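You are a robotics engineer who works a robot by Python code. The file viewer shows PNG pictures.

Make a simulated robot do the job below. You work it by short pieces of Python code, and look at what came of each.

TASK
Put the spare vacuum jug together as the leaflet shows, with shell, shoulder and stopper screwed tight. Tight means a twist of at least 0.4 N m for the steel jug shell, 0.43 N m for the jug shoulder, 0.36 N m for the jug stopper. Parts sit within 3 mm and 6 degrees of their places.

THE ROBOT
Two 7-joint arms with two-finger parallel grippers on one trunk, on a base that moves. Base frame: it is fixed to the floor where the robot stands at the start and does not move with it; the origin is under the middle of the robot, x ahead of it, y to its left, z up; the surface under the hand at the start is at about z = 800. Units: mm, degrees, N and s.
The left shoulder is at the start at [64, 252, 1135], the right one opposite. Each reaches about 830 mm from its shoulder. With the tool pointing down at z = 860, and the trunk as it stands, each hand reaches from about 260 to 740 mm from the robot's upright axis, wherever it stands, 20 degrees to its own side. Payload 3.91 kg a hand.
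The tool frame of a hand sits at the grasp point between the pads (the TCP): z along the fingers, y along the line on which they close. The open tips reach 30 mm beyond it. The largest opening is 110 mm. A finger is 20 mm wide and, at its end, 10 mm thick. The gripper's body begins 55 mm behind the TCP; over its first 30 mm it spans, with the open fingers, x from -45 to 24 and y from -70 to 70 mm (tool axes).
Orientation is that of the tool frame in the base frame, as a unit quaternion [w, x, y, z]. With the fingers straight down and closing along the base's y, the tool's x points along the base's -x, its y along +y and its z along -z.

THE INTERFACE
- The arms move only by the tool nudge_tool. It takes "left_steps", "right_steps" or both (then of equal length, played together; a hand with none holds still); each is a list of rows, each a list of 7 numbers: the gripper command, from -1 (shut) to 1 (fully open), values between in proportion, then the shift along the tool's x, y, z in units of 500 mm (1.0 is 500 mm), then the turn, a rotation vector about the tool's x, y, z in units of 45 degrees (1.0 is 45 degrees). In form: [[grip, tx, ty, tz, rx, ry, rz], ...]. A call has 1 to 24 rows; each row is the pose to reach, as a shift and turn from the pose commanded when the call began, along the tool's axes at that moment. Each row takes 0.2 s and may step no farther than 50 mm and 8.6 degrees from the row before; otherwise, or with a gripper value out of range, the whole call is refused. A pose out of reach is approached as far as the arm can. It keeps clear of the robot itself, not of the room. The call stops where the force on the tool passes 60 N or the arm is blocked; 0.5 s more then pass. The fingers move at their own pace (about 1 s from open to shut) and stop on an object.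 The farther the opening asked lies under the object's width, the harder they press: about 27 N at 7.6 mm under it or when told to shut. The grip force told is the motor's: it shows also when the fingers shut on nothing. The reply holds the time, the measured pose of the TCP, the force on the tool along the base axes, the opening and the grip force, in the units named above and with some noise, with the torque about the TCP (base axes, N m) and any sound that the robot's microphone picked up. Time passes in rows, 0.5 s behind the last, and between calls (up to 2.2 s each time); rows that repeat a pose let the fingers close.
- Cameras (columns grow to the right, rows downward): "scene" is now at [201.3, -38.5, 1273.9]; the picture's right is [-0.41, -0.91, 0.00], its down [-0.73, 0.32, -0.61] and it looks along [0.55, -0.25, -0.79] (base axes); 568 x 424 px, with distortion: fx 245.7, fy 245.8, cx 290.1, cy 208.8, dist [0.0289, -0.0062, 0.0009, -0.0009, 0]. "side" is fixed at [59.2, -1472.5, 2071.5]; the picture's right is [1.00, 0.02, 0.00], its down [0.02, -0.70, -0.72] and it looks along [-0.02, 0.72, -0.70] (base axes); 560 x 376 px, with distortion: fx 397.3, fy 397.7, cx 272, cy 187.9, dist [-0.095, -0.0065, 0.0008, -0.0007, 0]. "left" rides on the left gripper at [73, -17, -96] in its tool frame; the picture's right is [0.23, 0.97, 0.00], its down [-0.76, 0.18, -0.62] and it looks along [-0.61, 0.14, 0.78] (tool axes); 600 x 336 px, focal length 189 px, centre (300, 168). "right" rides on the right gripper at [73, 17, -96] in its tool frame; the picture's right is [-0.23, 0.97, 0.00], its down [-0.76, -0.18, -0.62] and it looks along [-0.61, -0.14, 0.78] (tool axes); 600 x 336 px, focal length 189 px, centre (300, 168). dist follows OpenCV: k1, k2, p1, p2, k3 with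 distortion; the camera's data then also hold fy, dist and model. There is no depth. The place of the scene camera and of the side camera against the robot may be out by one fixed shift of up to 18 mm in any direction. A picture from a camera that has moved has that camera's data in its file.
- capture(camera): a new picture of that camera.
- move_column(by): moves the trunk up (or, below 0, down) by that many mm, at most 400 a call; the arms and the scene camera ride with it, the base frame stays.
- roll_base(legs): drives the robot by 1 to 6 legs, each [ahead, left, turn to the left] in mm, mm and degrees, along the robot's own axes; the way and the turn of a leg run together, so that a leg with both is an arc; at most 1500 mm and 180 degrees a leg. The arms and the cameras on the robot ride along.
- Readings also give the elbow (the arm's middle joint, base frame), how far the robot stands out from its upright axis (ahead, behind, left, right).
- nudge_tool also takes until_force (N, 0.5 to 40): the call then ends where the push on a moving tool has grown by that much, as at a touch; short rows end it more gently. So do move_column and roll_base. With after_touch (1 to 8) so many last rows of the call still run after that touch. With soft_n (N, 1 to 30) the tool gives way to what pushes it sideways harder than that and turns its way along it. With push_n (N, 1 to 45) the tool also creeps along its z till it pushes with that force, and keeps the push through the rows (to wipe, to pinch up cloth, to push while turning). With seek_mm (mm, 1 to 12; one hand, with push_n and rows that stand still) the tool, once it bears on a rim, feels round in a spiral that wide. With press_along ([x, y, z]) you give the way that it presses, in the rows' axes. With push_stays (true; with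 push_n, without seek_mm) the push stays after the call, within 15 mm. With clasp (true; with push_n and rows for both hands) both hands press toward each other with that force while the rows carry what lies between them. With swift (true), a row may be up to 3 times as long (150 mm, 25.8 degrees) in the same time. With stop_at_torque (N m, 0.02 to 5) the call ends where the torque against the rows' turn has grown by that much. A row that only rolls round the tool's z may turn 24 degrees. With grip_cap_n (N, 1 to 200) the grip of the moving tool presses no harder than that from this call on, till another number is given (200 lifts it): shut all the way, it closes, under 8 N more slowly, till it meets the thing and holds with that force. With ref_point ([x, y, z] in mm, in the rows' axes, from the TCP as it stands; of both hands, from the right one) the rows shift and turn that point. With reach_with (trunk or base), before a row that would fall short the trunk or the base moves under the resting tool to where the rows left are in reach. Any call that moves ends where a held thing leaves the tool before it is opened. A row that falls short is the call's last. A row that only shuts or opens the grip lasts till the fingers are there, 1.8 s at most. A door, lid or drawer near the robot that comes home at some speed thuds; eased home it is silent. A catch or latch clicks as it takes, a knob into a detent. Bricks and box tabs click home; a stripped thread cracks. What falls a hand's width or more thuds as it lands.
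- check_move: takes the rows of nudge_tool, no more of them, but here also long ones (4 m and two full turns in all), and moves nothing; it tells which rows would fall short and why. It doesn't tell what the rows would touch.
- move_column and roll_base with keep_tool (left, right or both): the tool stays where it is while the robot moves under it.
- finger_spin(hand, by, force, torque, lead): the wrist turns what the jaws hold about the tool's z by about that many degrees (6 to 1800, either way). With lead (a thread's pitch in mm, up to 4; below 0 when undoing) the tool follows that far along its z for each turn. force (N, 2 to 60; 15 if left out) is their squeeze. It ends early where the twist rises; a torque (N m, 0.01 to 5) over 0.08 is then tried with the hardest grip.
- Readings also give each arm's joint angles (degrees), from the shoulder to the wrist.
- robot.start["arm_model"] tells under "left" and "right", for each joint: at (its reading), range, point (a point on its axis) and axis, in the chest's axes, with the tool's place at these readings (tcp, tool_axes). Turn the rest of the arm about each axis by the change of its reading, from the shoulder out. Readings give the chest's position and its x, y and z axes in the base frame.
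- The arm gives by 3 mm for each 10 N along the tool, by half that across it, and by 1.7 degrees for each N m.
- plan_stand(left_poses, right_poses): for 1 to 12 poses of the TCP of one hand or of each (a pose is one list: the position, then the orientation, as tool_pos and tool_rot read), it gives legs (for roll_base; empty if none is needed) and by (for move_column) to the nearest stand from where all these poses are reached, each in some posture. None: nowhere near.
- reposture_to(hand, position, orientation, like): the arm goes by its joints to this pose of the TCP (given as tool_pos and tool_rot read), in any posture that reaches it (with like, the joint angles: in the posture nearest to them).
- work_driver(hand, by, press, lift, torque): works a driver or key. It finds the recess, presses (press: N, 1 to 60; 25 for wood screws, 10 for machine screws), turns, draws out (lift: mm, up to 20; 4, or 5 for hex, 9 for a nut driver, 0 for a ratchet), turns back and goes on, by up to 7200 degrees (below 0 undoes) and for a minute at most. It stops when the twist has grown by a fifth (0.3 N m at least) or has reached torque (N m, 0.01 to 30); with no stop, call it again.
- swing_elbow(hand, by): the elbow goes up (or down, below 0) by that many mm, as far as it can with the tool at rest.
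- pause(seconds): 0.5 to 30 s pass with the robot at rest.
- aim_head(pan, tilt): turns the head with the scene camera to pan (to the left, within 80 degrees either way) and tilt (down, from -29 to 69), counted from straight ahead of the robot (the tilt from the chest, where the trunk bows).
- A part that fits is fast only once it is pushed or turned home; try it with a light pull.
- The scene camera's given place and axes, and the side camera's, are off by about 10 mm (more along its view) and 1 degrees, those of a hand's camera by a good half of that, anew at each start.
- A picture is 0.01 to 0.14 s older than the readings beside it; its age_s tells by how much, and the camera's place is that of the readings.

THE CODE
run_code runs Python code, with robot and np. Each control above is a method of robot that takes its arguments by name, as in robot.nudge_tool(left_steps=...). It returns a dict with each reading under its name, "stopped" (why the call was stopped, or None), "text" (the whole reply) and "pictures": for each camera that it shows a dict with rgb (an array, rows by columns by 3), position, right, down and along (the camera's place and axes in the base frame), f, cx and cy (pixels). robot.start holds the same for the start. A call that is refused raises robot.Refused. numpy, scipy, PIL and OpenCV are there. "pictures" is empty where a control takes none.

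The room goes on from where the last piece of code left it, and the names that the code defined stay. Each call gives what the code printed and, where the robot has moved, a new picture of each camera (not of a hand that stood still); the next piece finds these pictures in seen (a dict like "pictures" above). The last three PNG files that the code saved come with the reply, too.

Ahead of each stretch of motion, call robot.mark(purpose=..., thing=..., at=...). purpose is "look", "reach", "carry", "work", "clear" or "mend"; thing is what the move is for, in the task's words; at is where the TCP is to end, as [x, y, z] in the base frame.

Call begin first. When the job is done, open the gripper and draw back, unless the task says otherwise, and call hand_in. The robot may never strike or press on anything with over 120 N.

Request:
begin()

```text
The code runs in /workdir/runs/start0.
time: 0.0
left_tool_pos: [432.4, 2.1, 1043.9]
left_tool_rot: [0.0, -0.001, 1.0, 0.0]
left_ft_force: [0.2, 0.0, 0.5]
left_wrist_torque: [0.01, 0.0, -0.01]
left_opening: 110.1
left_grip_force: 0.1
left_joint angles: [110.5, 9.9, -65.5, 100.5, 87.6, -114.1, 88.8]
left_elbow: [395.5, 282.8, 1108.8]
right_tool_pos: [291.3, -403.2, 1085.3]
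right_tool_rot: [0.0, 0.001, 1.0, 0.0]
right_ft_force: [0.3, -0.2, 0.3]
right_wrist_torque: [0.02, 0.03, -0.03]
right_opening: 110.1
right_grip_force: 0.1
right_joint angles: [22.4, 87.1, 37.3, 133.7, 111.9, -115.2, 47.7]
right_elbow: [88.4, -585.5, 1133.1]
trunk travel left (down, up): [-398.0, 116.0]
robot x, y, heading: [-1.5, 3.1, -0.0]
stands out: [485.0, 292.0, 345.0, 655.0]
chest position: [46.3, -0.9, 1143.7]
chest axes: [[0.8913, 0.0, -0.4535], [0.0, 1.0, 0.0], [0.4535, 0.0, 0.8913]]
head pan, tilt: [-24.0, 52.6]
at 0 s; pictures: scene, right, left, side
```

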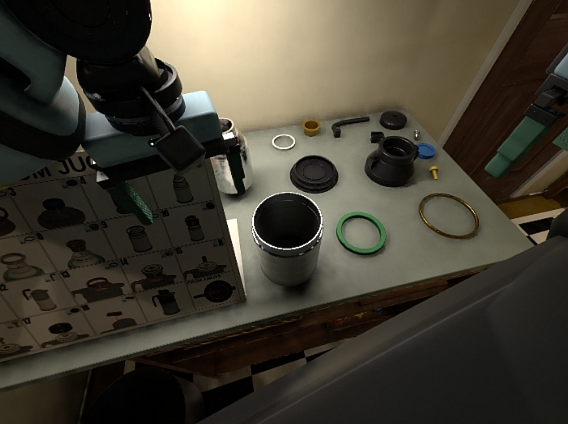

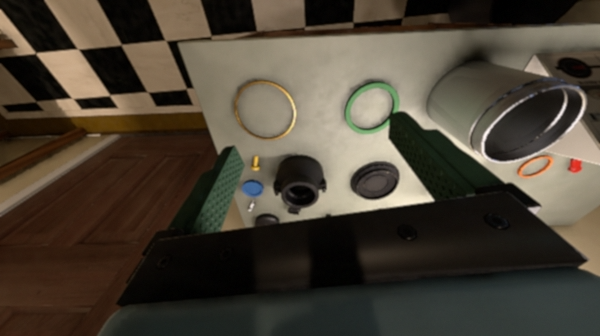

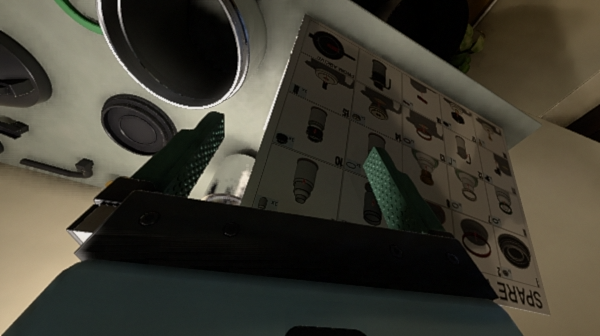

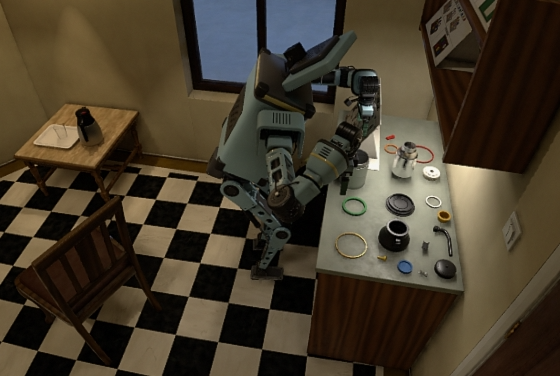

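```python
from PIL import Image
import cv2, json
print(robot.start.keys())
for k,v in robot.start['pictures'].items():
    print(k,{a:(b if a!='rgb' else b.shape) for a,b in v.items()})
print(robot.start['arm_model'])
def save(img,name,scale=2,crop=None,gain=1.0):
    a=img
    if crop: a=a[crop[1]:crop[3],crop[0]:crop[2]]
    a=cv2.resize(a,None,fx=scale,fy=scale,interpolation=cv2.INTER_CUBIC)
    if gain!=1.0:
        a=(255*(a/255.)**(1/gain)).clip(0,255).astype(np.uint8)
    Image.fromarray(a).save(name)
P0=robot.start['pictures']
save(P0['scene']['rgb'],'a.png',3,gain=1.3)
save(P0['side']['rgb'],'b.png',5,(290,100,480,300),gain=1.3)
save(P0['left']['rgb'][::-1,::-1].copy(),'c.png',3,gain=1.6)
print([m for m in dir(robot) if not m.startswith('_')])
```

```text
dict_keys(['stopped', 'text', 'time', 'left_tool_pos', 'left_tool_rot', 'left_ft_force', 'left_wrist_torque', 'left_opening', 'left_grip_force', 'left_joint angles', 'left_elbow', 'right_tool_pos', 'right_tool_rot', 'right_ft_force', 'right_wrist_torque', 'right_opening', 'right_grip_force', 'right_joint angles', 'right_elbow', 'trunk travel left (down, up)', 'robot x, y, heading', 'stands out', 'chest position', 'chest axes', 'head pan, tilt', 'pictures', 'arm_model'])
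scene {'position': array([ 201.3,  -38.5, 1273.9]), 'right': array([-0.4069, -0.9135,  0.    ]), 'down': array([-0.7259,  0.3233, -0.607 ]), 'along': array([ 0.5545, -0.247 , -0.7947]), 'f': 245.7, 'cx': 290.1, 'cy': 208.8, 'fy': 245.8, 'dist': array([ 0.0289, -0.0062,  0.0009, -0.0009,  0.    ]), 'model': 'radial', 'age_s': 0.035, 'rgb': (424, 568, 3)}
right {'position': array([ 219.7, -386. , 1180.7]), 'right': array([2.271e-01, 9.739e-01, 7.000e-04]), 'down': array([ 0.7607, -0.1778,  0.6243]), 'along': array([ 0.608 , -0.1413, -0.7812]), 'f': 189.3, 'cx': 300.0, 'cy': 168.0, 'age_s': 0.043, 'rgb': (336, 600, 3)}
left {'position': array([ 360.3,  -15.7, 1138.9]), 'right': array([-2.294e-01,  9.733e-01, -2.000e-04]), 'down': array([0.7617, 0.1796, 0.6225]), 'along': array([ 0.606 ,  0.1427, -0.7826]), 'f': 189.3, 'cx': 300.0, 'cy': 168.0, 'age_s': 0.023, 'rgb': (336, 600, 3)}
side {'position': array([   59.2, -1472.5,  2071.5]), 'right': array([0.9998, 0.0218, 0.    ]), 'down': array([ 0.0152, -0.6975, -0.7164]), 'along': array([-0.0156,  0.7162, -0.6977]), 'f': 397.3, 'cx': 272.0, 'cy': 187.9, 'fy': 397.7, 'dist': array([-0.095 , -0.0065,  0.0008, -0.0007,  0.    ]), 'model': 'radial', 'age_s': 0.098, 'rgb': (376, 560, 3)}
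{'left': {'at': [110.47, 9.86, -65.5, 100.46, 87.63, -114.08, 88.8], 'range': [[-66.0, 170.0], [-23.0, 147.0], [-147.0, 147.0], [2.0, 144.0], [-164.0, 164.0], [-115.0, 115.0], [-172.0, 172.0]], 'point': [[20.0, 182.0, 0.0], [20.0, 252.0, 0.0], [112.2, 269.1, 34.4], [327.2, 282.1, 127.9], [338.1, 192.5, 177.2], [303.3, 1.9, 255.1], [328.2, 1.9, 206.1]], 'axis': [[0.0, -1.0, 0.0], [-0.3497, 0.0, 0.9369], [-0.923, -0.1713, -0.3445], [0.3847, -0.4085, -0.8277], [0.1666, 0.9127, -0.3731], [-0.8912, -0.0225, -0.4531], [-0.4533, 0.0, 0.8914]], 'slides': [False, False, False, False, False, False, False], 'tcp': [389.4, 1.9, 85.8], 'tool_axes': [[-0.8914, -0.0015, -0.4533], [-0.0013, 1.0, -0.0007], [0.4533, 0.0, -0.8914]]}, 'right': {'at': [22.45, 87.14, 37.33, 133.75, 111.94, -115.17, 47.69], 'range': [[-66.0, 170.0], [-23.0, 147.0], [-147.0, 147.0], [2.0, 144.0], [-164.0, 164.0], [-115.0, 115.0], [-172.0, 172.0]], 'point': [[20.0, -182.0, 0.0], [20.0, -252.0, 0.0], [21.9, -351.7, -4.6], [41.5, -585.3, 10.6], [86.8, -541.8, 91.9], [160.0, -402.1, 228.8], [185.0, -402.1, 179.8]], 'axis': [[0.0, -1.0, 0.0], [-0.9242, 0.0, -0.3818], [0.0191, -0.9988, -0.0461], [-0.8637, -0.0397, 0.5025], [0.3507, 0.6688, 0.6556], [0.6586, -0.6738, 0.3351], [0.4535, 0.0, -0.8913]], 'slides': [False, False, False, False, False, False, False], 'tcp': [246.2, -402.1, 59.5], 'tool_axes': [[-0.8913, 0.0008, -0.4535], [0.0007, 1.0, 0.0004], [0.4535, 0.0, -0.8913]]}}
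['Refused', 'start']
at 0 s; pictures: a.png, b.png, c.png
```

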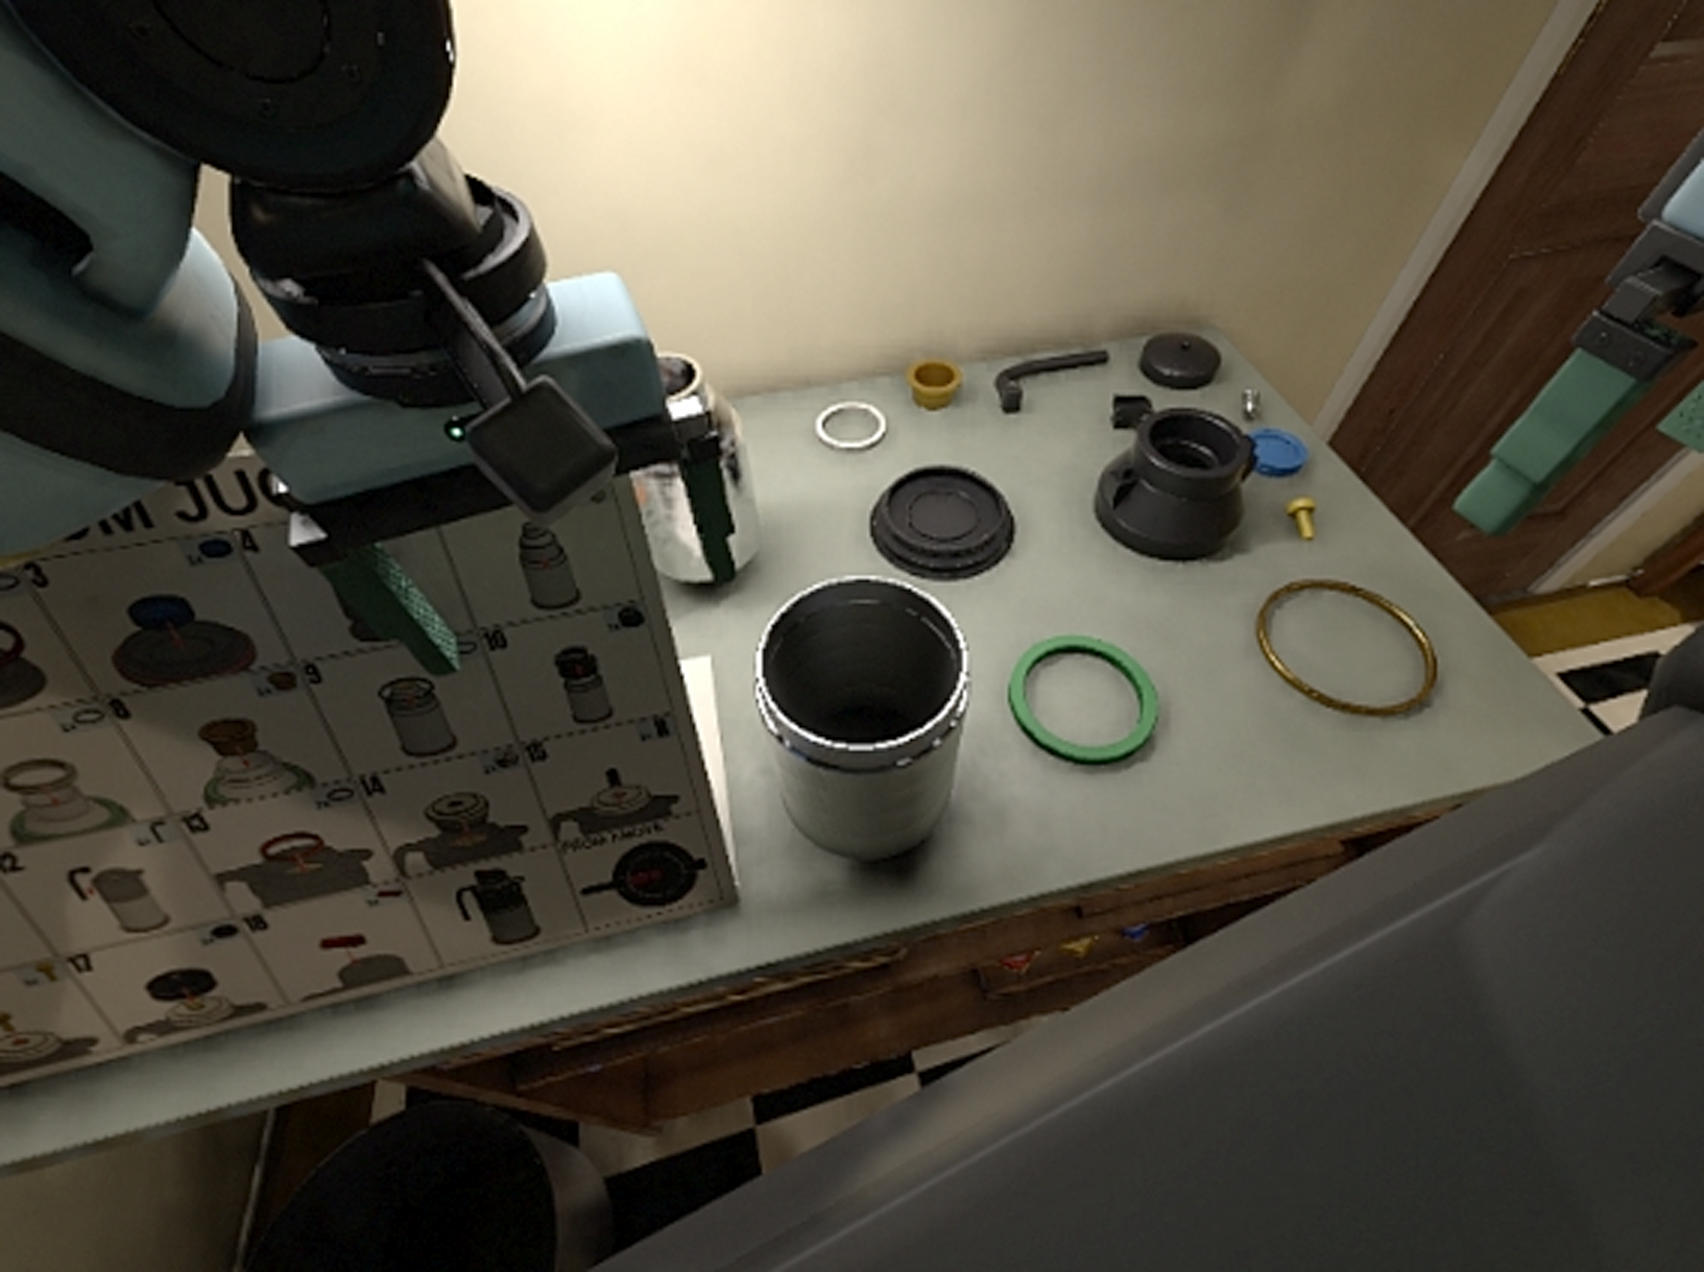

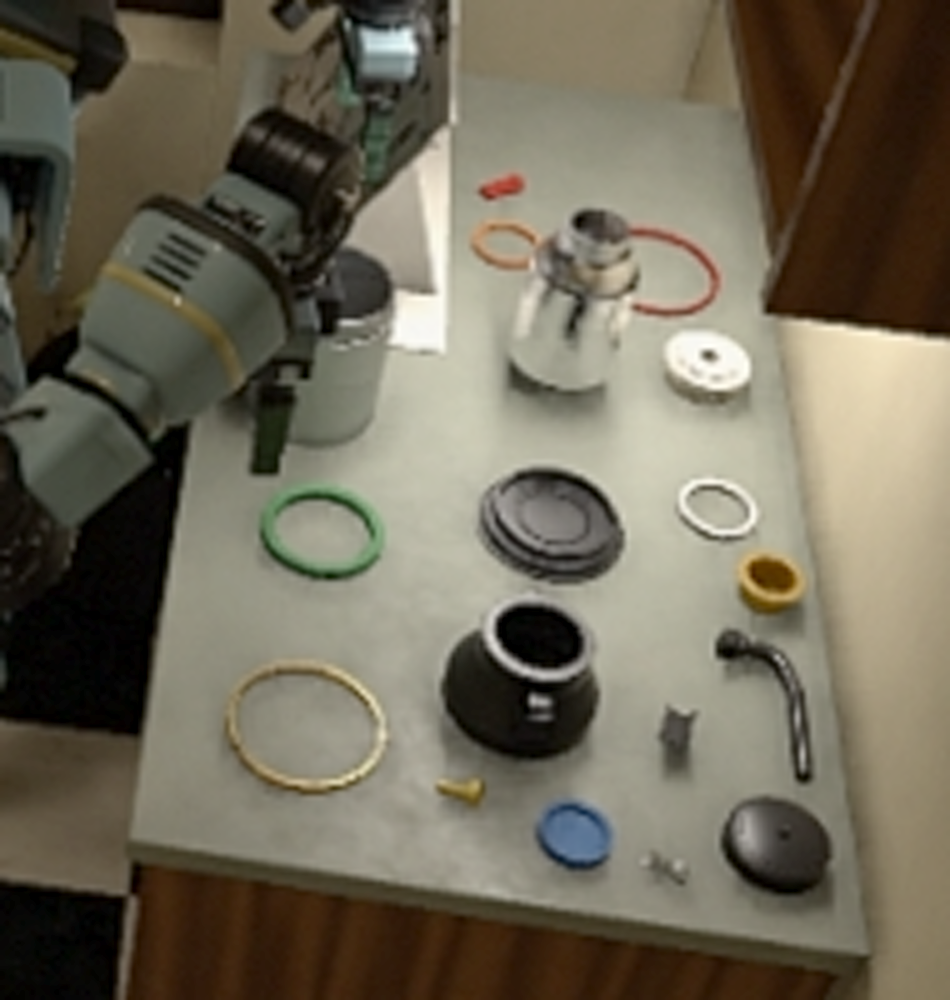

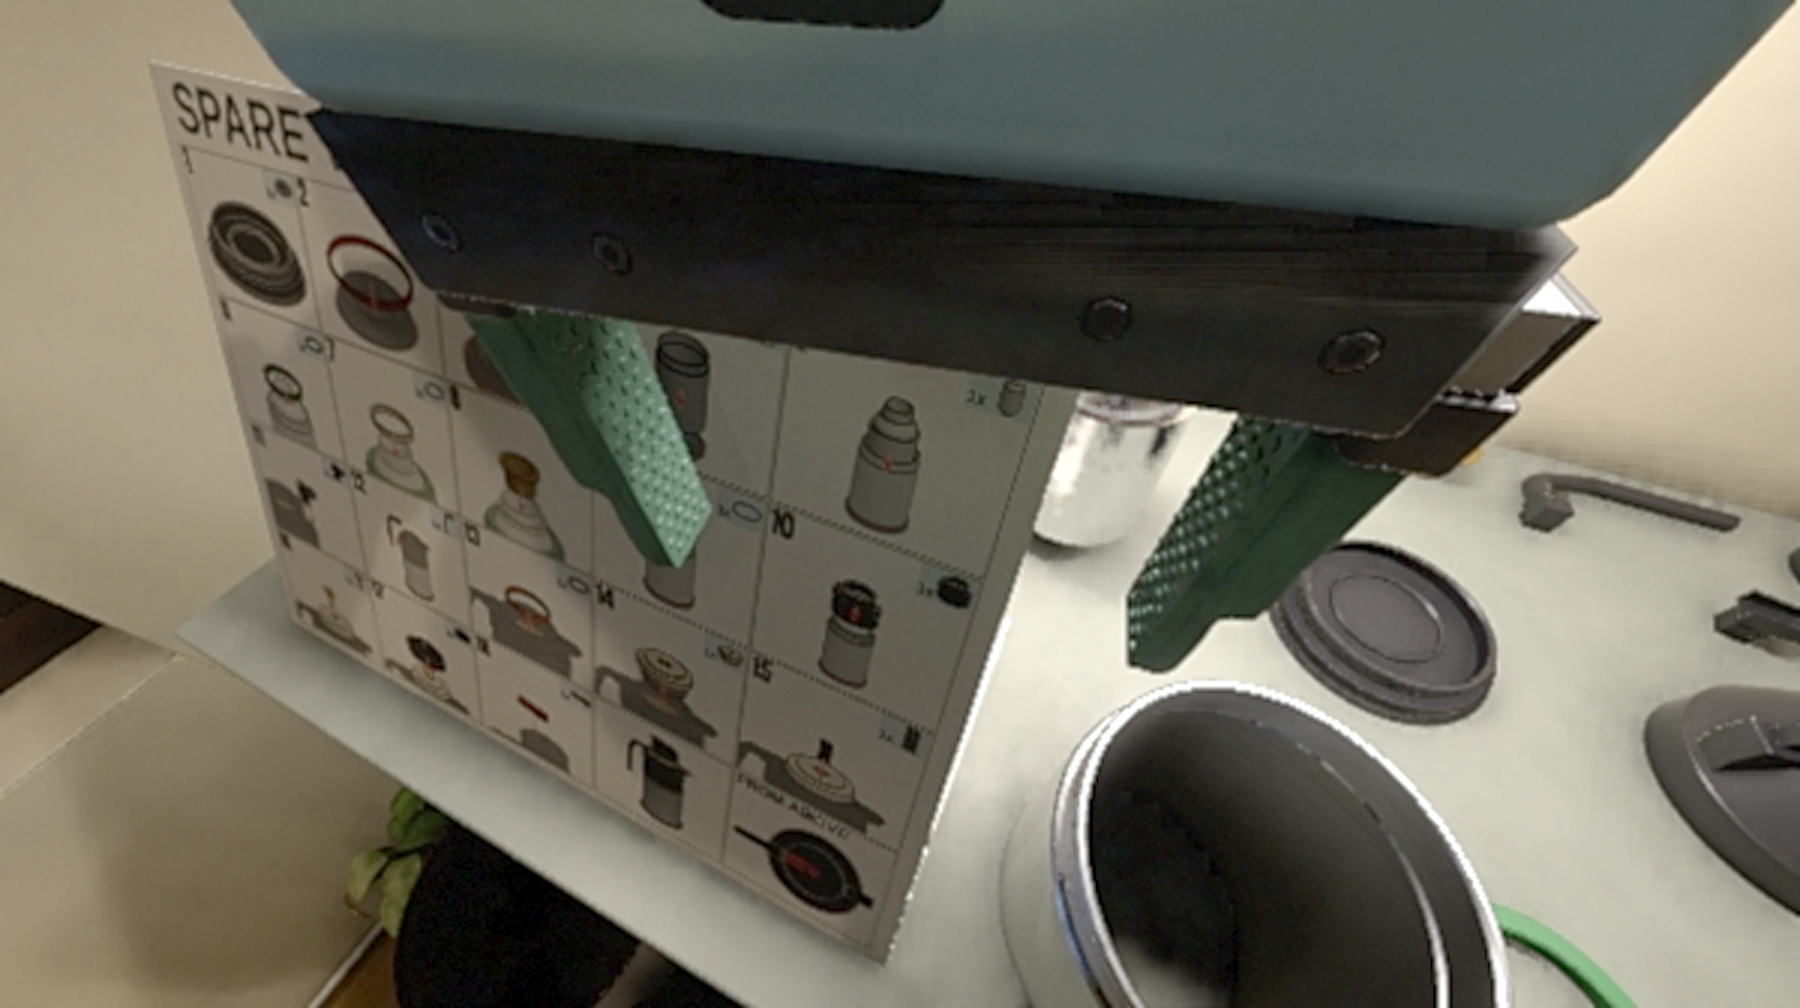

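```python
from scipy.spatial.transform import Rotation as Rot
def cam_R(c): return np.array([c['right'],c['down'],c['along']],float)
def Kmat(c): return np.array([[c['f'],0,c['cx']],[0,c.get('fy',c['f']),c['cy']],[0,0,1]],float)
def ray(c,u,v):
    d=np.array(c.get('dist',np.zeros(5)),float)
    p=cv2.undistortPoints(np.array([[[u,v]]],float),Kmat(c),d)[0,0]
    r=cam_R(c).T@np.array([p[0],p[1],1.]); return r/np.linalg.norm(r)
def onz(c,u,v,z=800):
    r=ray(c,u,v); o=np.array(c['position'],float); return o+r*(z-o[2])/r[2]
def proj(c,P):
    P=np.atleast_2d(np.array(P,float))
    q=(P-np.array(c['position'],float))@cam_R(c).T
    d=np.array(c.get('dist',np.zeros(5)),float)
    uv,_=cv2.projectPoints(q.reshape(-1,1,3),np.zeros(3),np.zeros(3),Kmat(c),d)
    return uv.reshape(-1,2)
def tri(obs):
    A=np.zeros((3,3));b=np.zeros(3)
    for c,u,v in obs:
        r=ray(c,u,v);M=np.eye(3)-np.outer(r,r);A+=M;b+=M@np.array(c['position'])
    X=np.linalg.solve(A,b)
    return X,[np.linalg.norm(np.cross(ray(c,u,v),X-np.array(c['position']))) for c,u,v in obs]
def cap(cam,n=6):
    acc=None
    for i in range(n):
        r=robot.capture(camera=cam); c=r['pictures'][cam]
        acc=c['rgb'].astype(float) if acc is None else acc+c['rgb']
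    c=dict(c); c['rgb']=(acc/n).round().astype(np.uint8); c['rgbf']=acc/n
    return c
r=robot.capture(camera='side'); print(r['text'])
C0={k:cap(k,8) for k in ['scene','side','left','right']}
def topdown(c,z,x0,x1,y0,y1,s=2.0,gain=1.0):
    # image: up = +x, left = +y
    xs=np.arange(x1,x0,-1/s); ys=np.arange(y1,y0,-1/s)
    X,Y=np.meshgrid(xs,ys,indexing='ij')
    uv=proj(c,np.c_[X.ravel(),Y.ravel(),np.full(X.size,z)]).astype(np.float32)
    im=cv2.remap(c['rgb'],uv[:,0].reshape(X.shape),uv[:,1].reshape(X.shape),cv2.INTER_CUBIC)
    if gain!=1: im=(255*(im/255.)**(1/gain)).astype(np.uint8)
    return im
def grid(im,x0,x1,y0,y1,s,step=50):
    im=im.copy()
    for x in range(int(np.ceil(x0/step))*step,int(x1)+1,step):
        r=int(round((x1-x)*s)); cv2.line(im,(0,r),(12,r),(255,0,0),1); cv2.putText(im,str(x),(14,r+4),0,0.45,(255,255,0),1)
        for y in range(int(np.ceil(y0/step))*step,int(y1)+1,step):
            cv2.drawMarker(im,(int(round((y1-y)*s)),r),(255,0,255),cv2.MARKER_CROSS,7,1)
    for y in range(int(np.ceil(y0/step))*step,int(y1)+1,step):
        c_=int(round((y1-y)*s)); cv2.putText(im,str(y),(c_-15,14),0,0.45,(255,255,0),1)
    return im
B=(200,800,-700,500)
for k,n in [('scene','a.png'),('side','b.png'),('right','c.png')]:
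    Image.fromarray(grid(topdown(C0[k],800,*B,s=1.4,gain=1.2),*B,1.4)).save(n)
```

```text
taken
at 0 s; pictures: a.png, b.png, c.png
```

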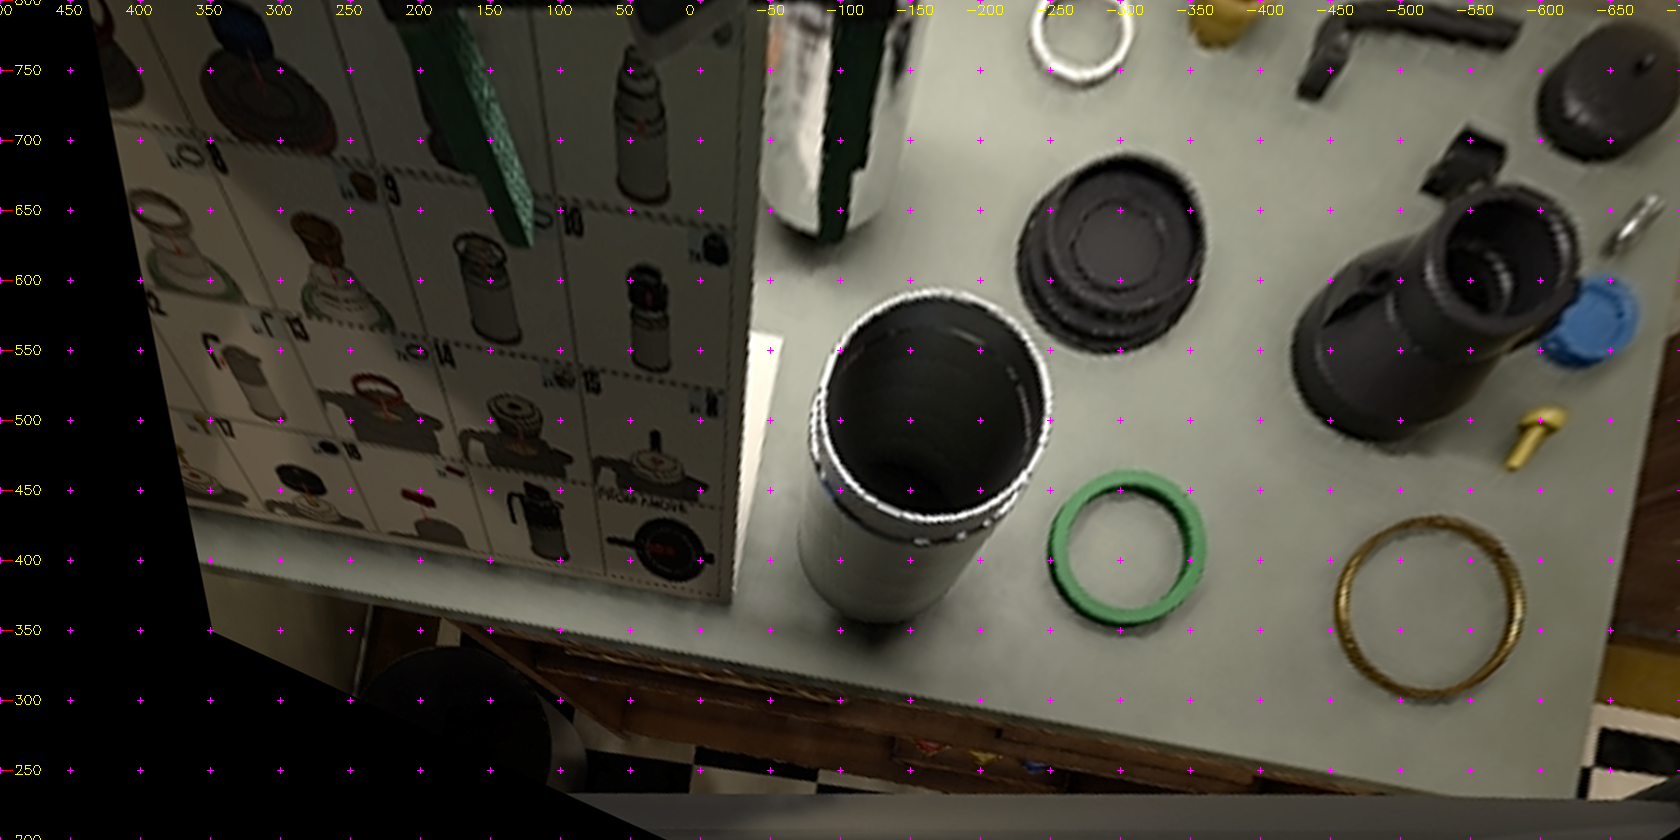

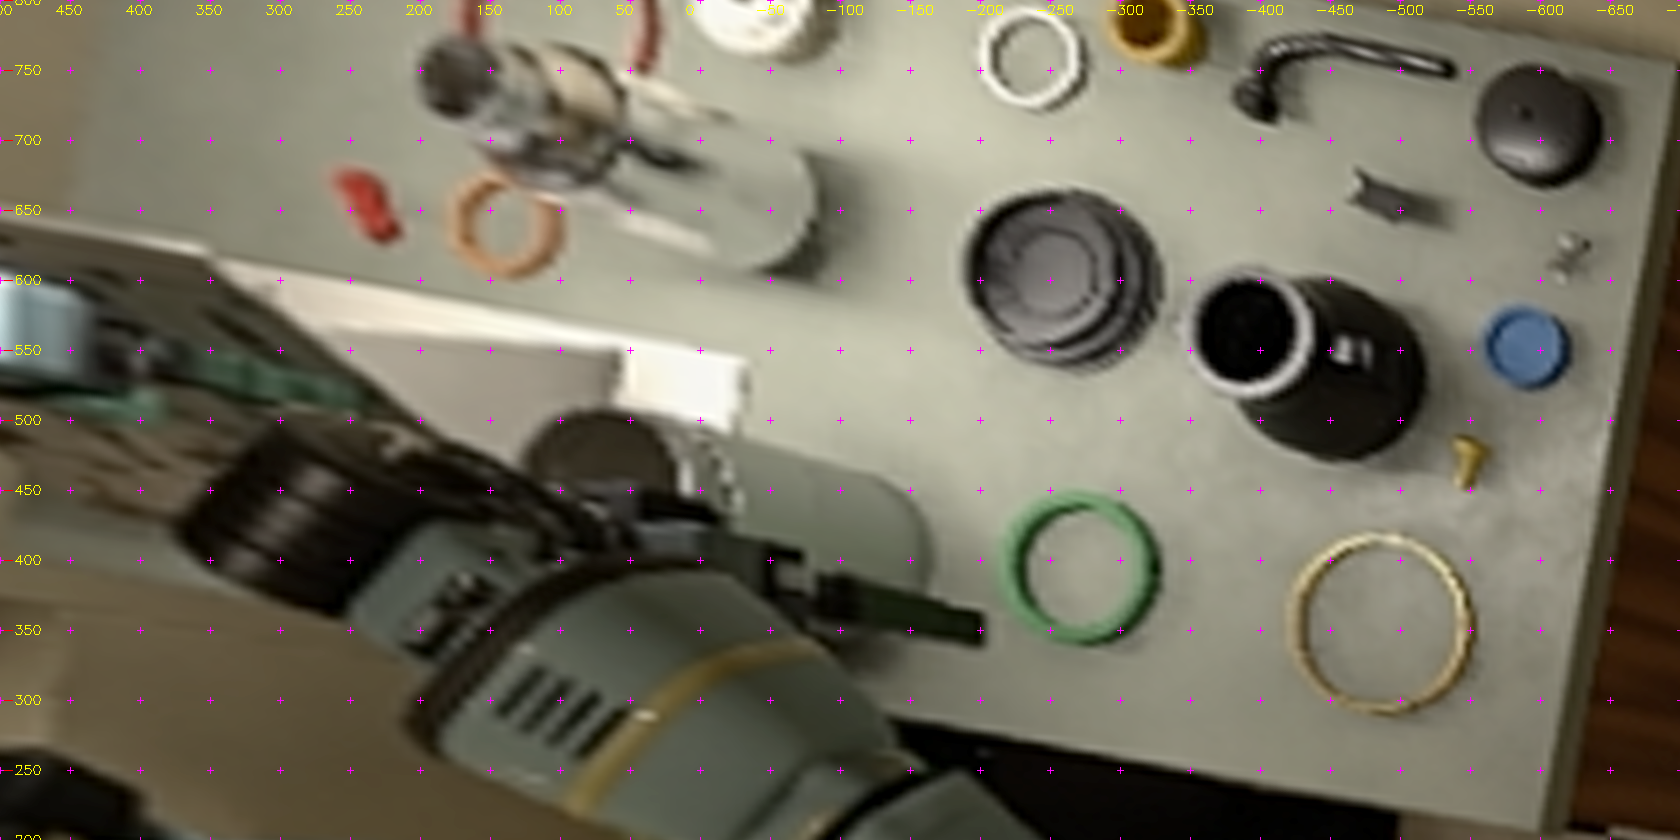

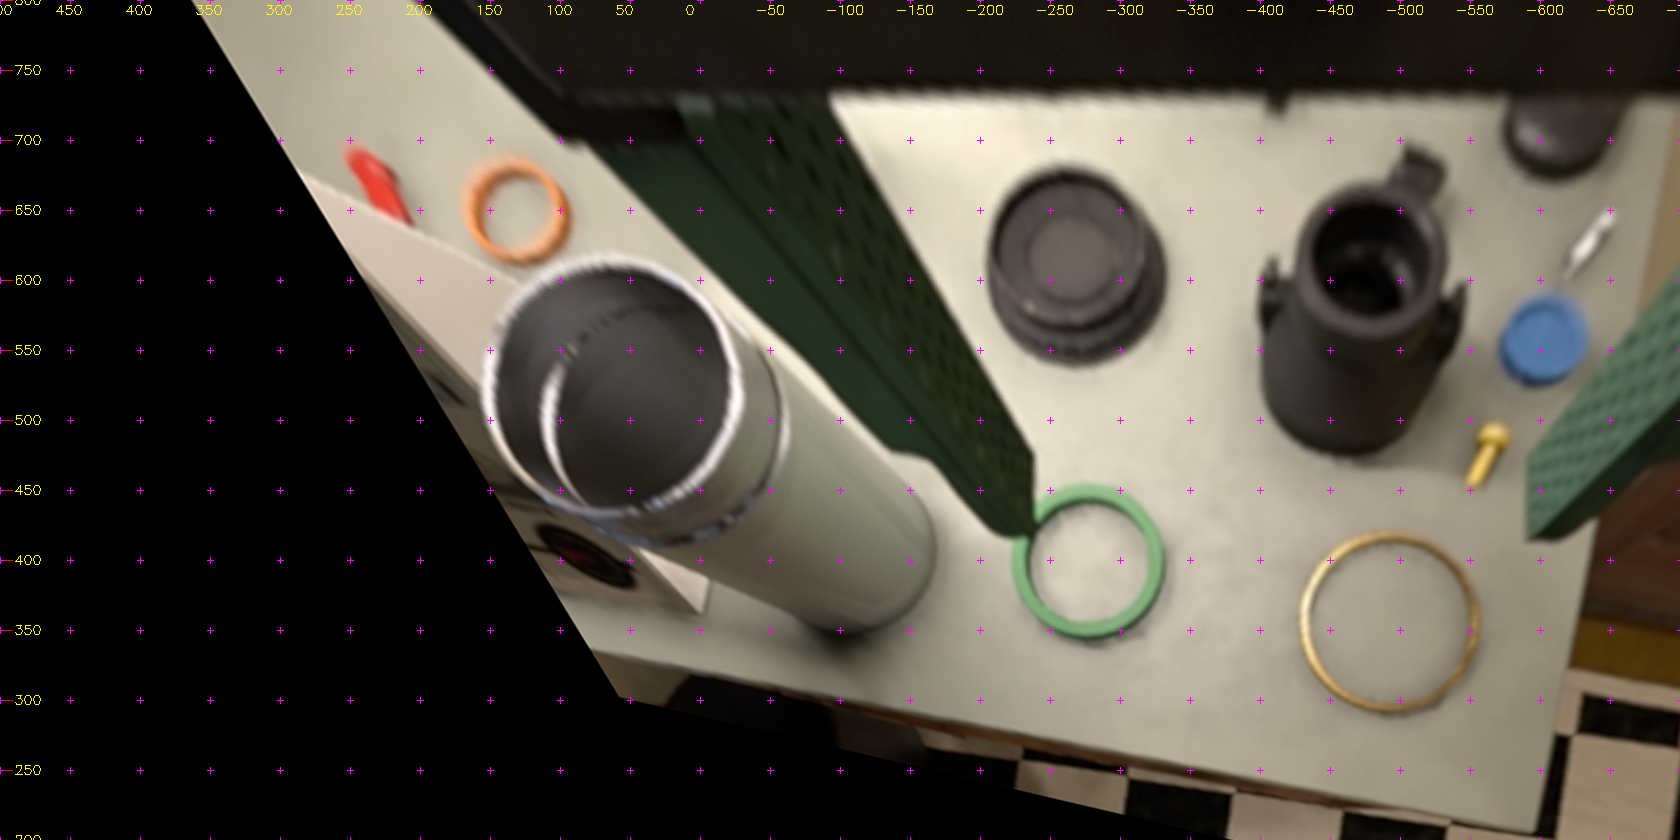

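```python
L=C0['left']
def lp(x,y): return (600-1-(x+0.5)/3+0.5, 336-1-(y+0.5)/3+0.5)
br=onz(L,*lp(884,962),800); bl=onz(L,*lp(296,622),800)
print(br,bl,np.linalg.norm(br-bl))
e=(br-bl)/np.linalg.norm(br-bl)
r_=ray(L,*lp(151,62)); o=L['position']
t=((bl-o)@e)/(r_@e); tl=o+t*r_; print(tl, np.linalg.norm(tl-bl))
up=(tl-bl)/np.linalg.norm(tl-bl); print(up)
def planeview(c,org,ex,ey,w,h,s=3,gain=1.5,flat=True):
    us=np.arange(-10,w+10,1/s); vs=np.arange(h+10,-10,-1/s)
    V,U=np.meshgrid(vs,us,indexing='ij')
    Pw=org+U.reshape(-1,1)*ex+V.reshape(-1,1)*ey
    uv=proj(c,Pw).astype(np.float32)
    src=c.get('rgbf',c['rgb']).astype(np.float32)
    im=cv2.remap(src,uv[:,0].reshape(U.shape),uv[:,1].reshape(U.shape),cv2.INTER_LANCZOS4).clip(0,255)
    return (255*(im/255.)**(1/gain)).astype(np.uint8)
W=np.linalg.norm(br-bl);H=np.linalg.norm(tl-bl)
Image.fromarray(planeview(L,bl,e,up,W,H,3.3,1.8)).save('a.png')
Image.fromarray(planeview(C0['scene'],bl+np.array([10,-25,0]),e,up,W,H,3.3,1.9)).save('b.png')
save(C0['side']['rgb'],'c.png',10,(20,90,140,170),gain=1.5)
```

```text
[355.91938271 -10.11210439 800.        ] [435.12404625 405.53642758 800.        ] 423.12773587029653
[ 585.12002987  376.95366956 1063.35062156] 304.4163580288177
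[ 0.49273299 -0.09389363  0.8651001 ]
at 0 s; pictures: a.png, b.png, c.png
```

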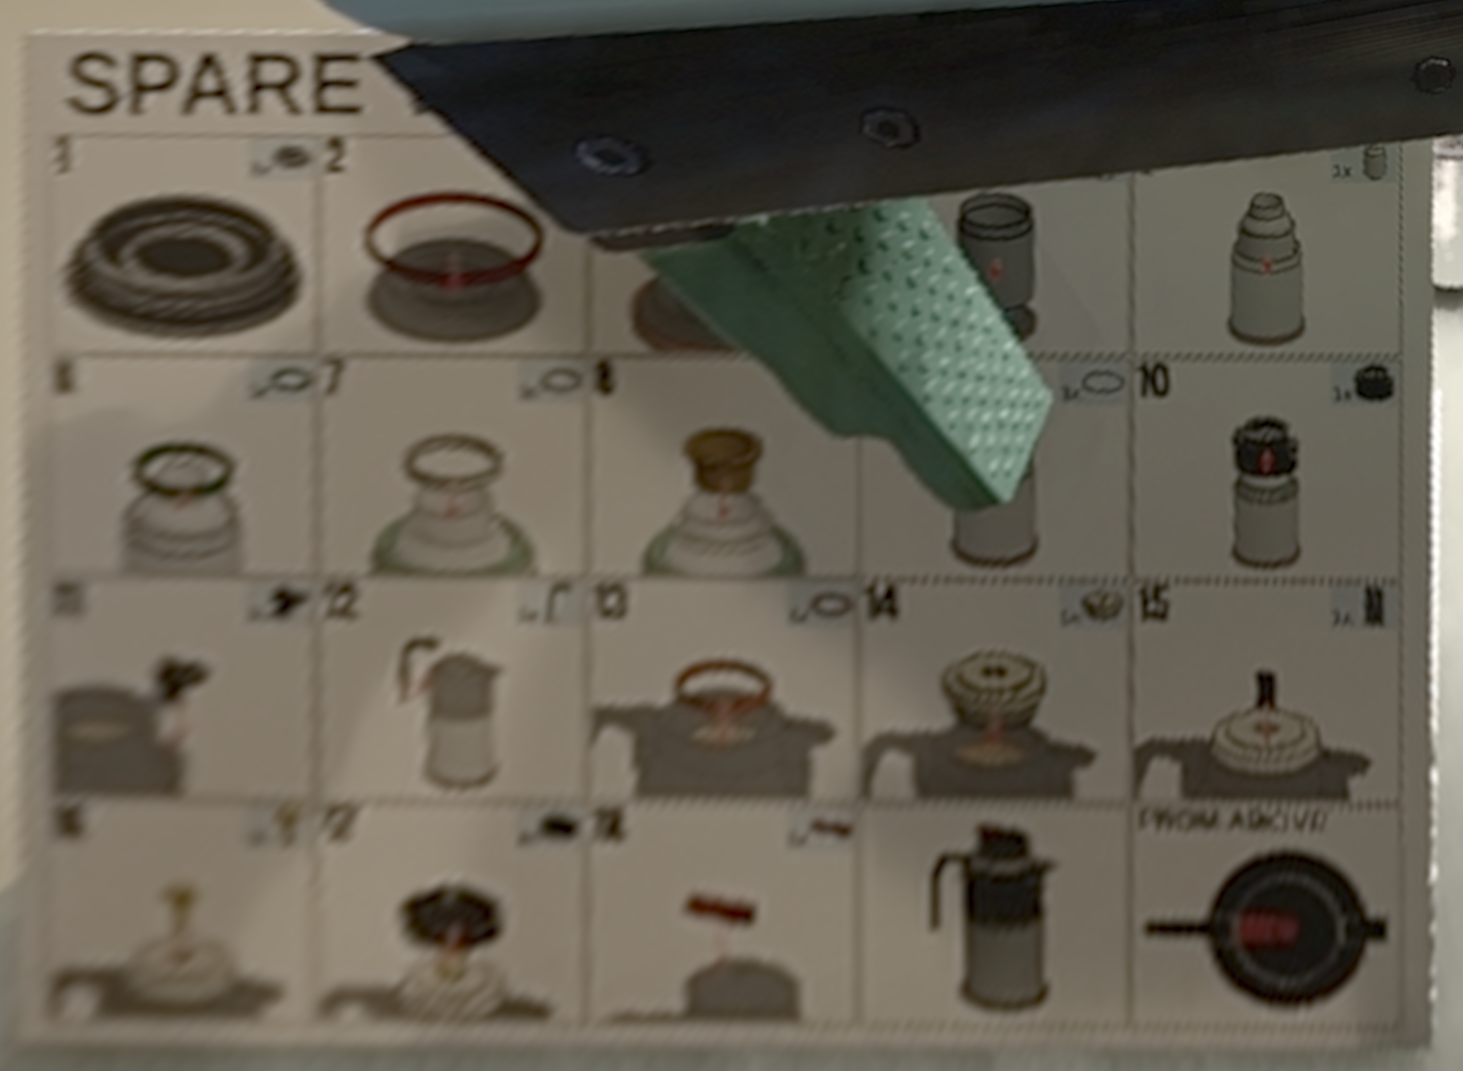

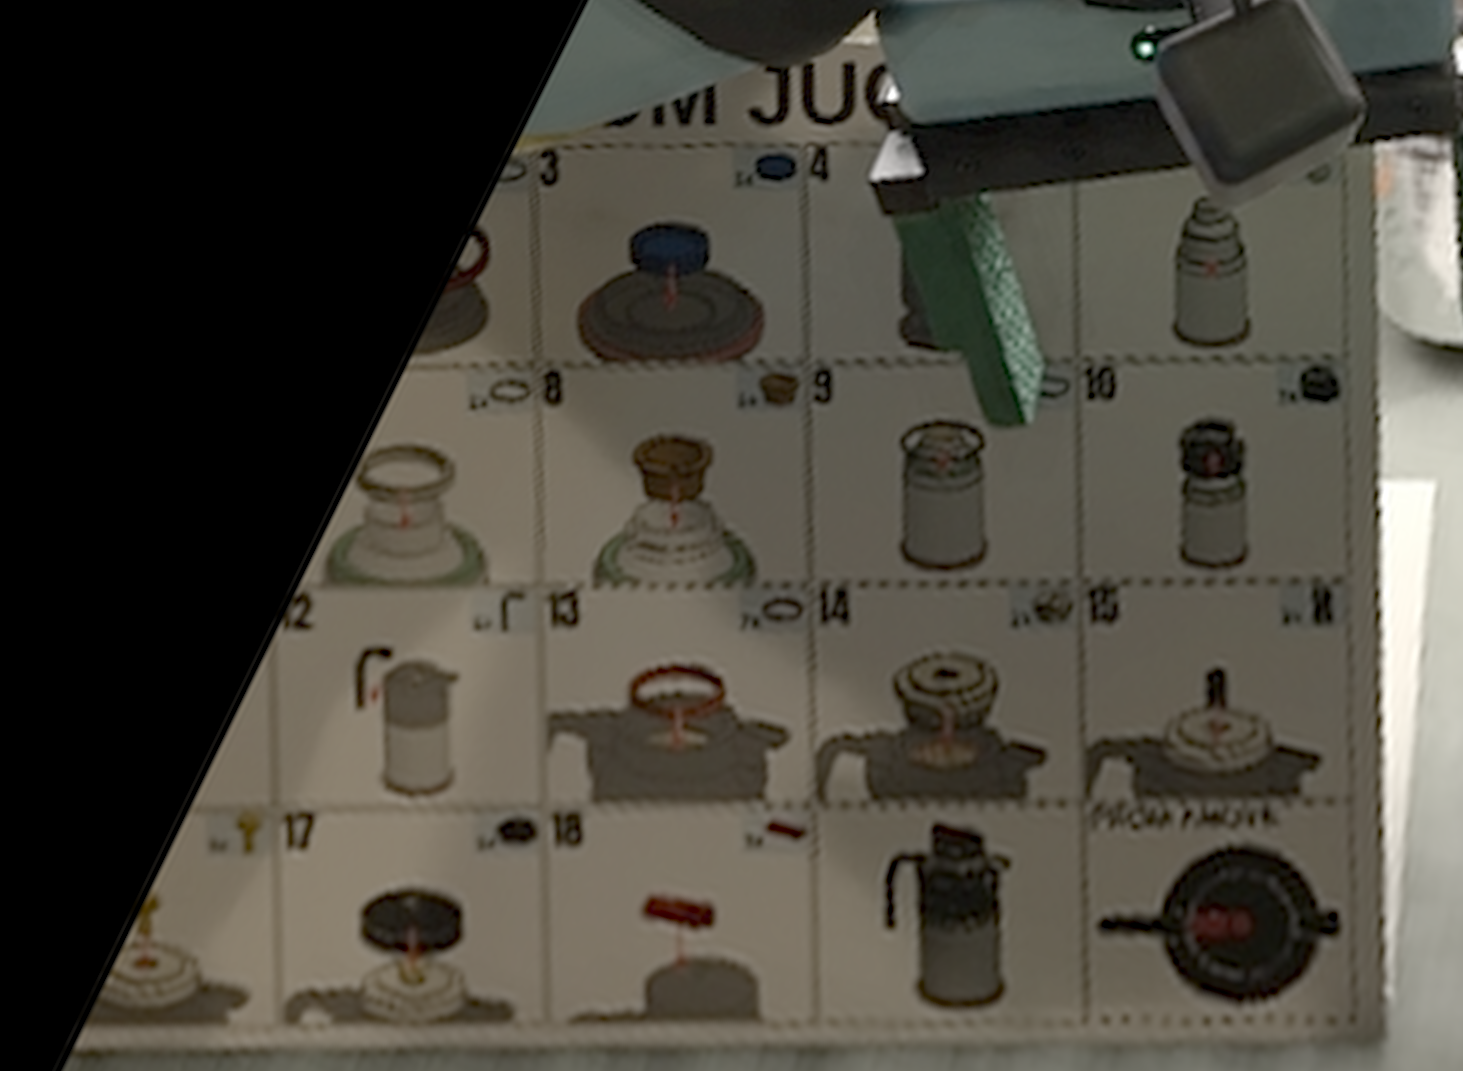

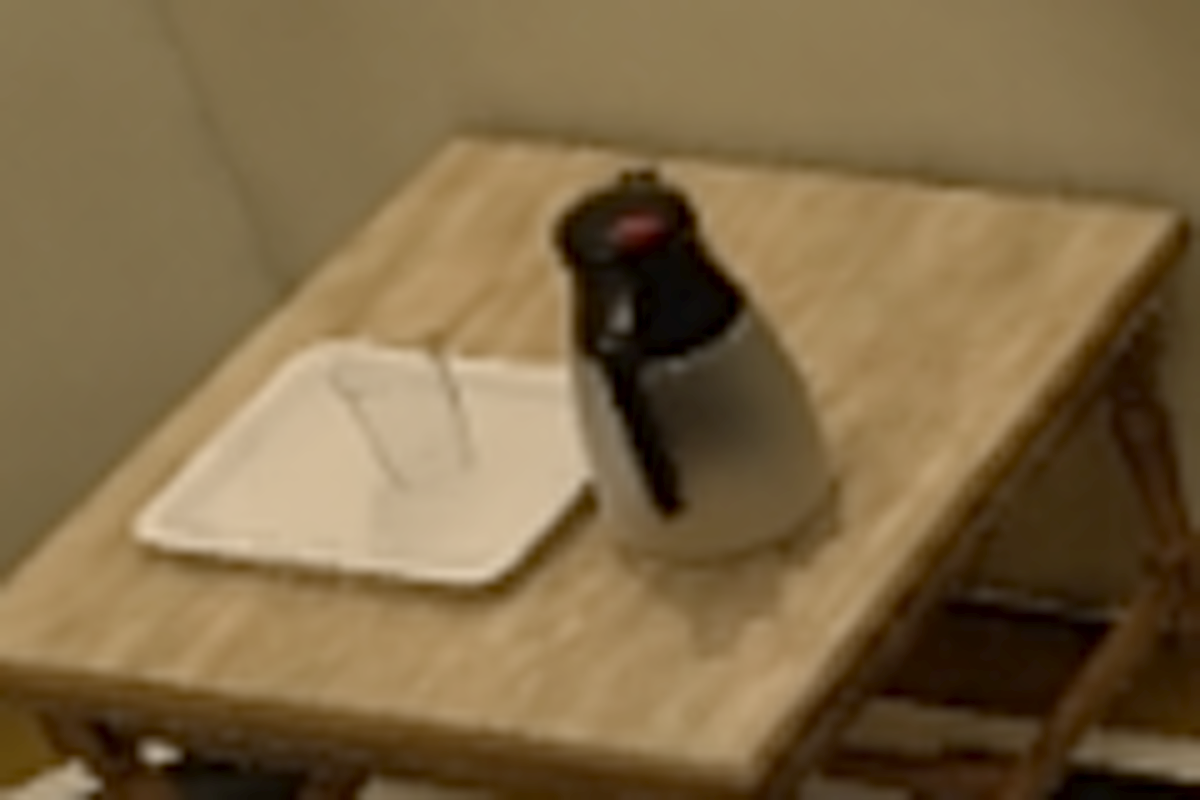

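```python
def crop(c,box,scale,gain=1.5):
    src=c.get('rgbf',c['rgb']).astype(np.float32)[box[1]:box[3],box[0]:box[2]]
    a=cv2.resize(src,None,fx=scale,fy=scale,interpolation=cv2.INTER_LANCZOS4).clip(0,255)
    return (255*(a/255.)**(1/gain)).astype(np.uint8)
def show(name,im): Image.fromarray(im).save(name)
show('a.png',crop(C0['scene'],(260,100,460,210),8,1.7))
show('b.png',crop(C0['right'],(225,140,410,235),8,1.7))
show('c.png',crop(C0['left'],(0,80,270,210),6,1.7)[::-1,::-1].copy())
```

```text
at 0 s; pictures: a.png, b.png, c.png
```

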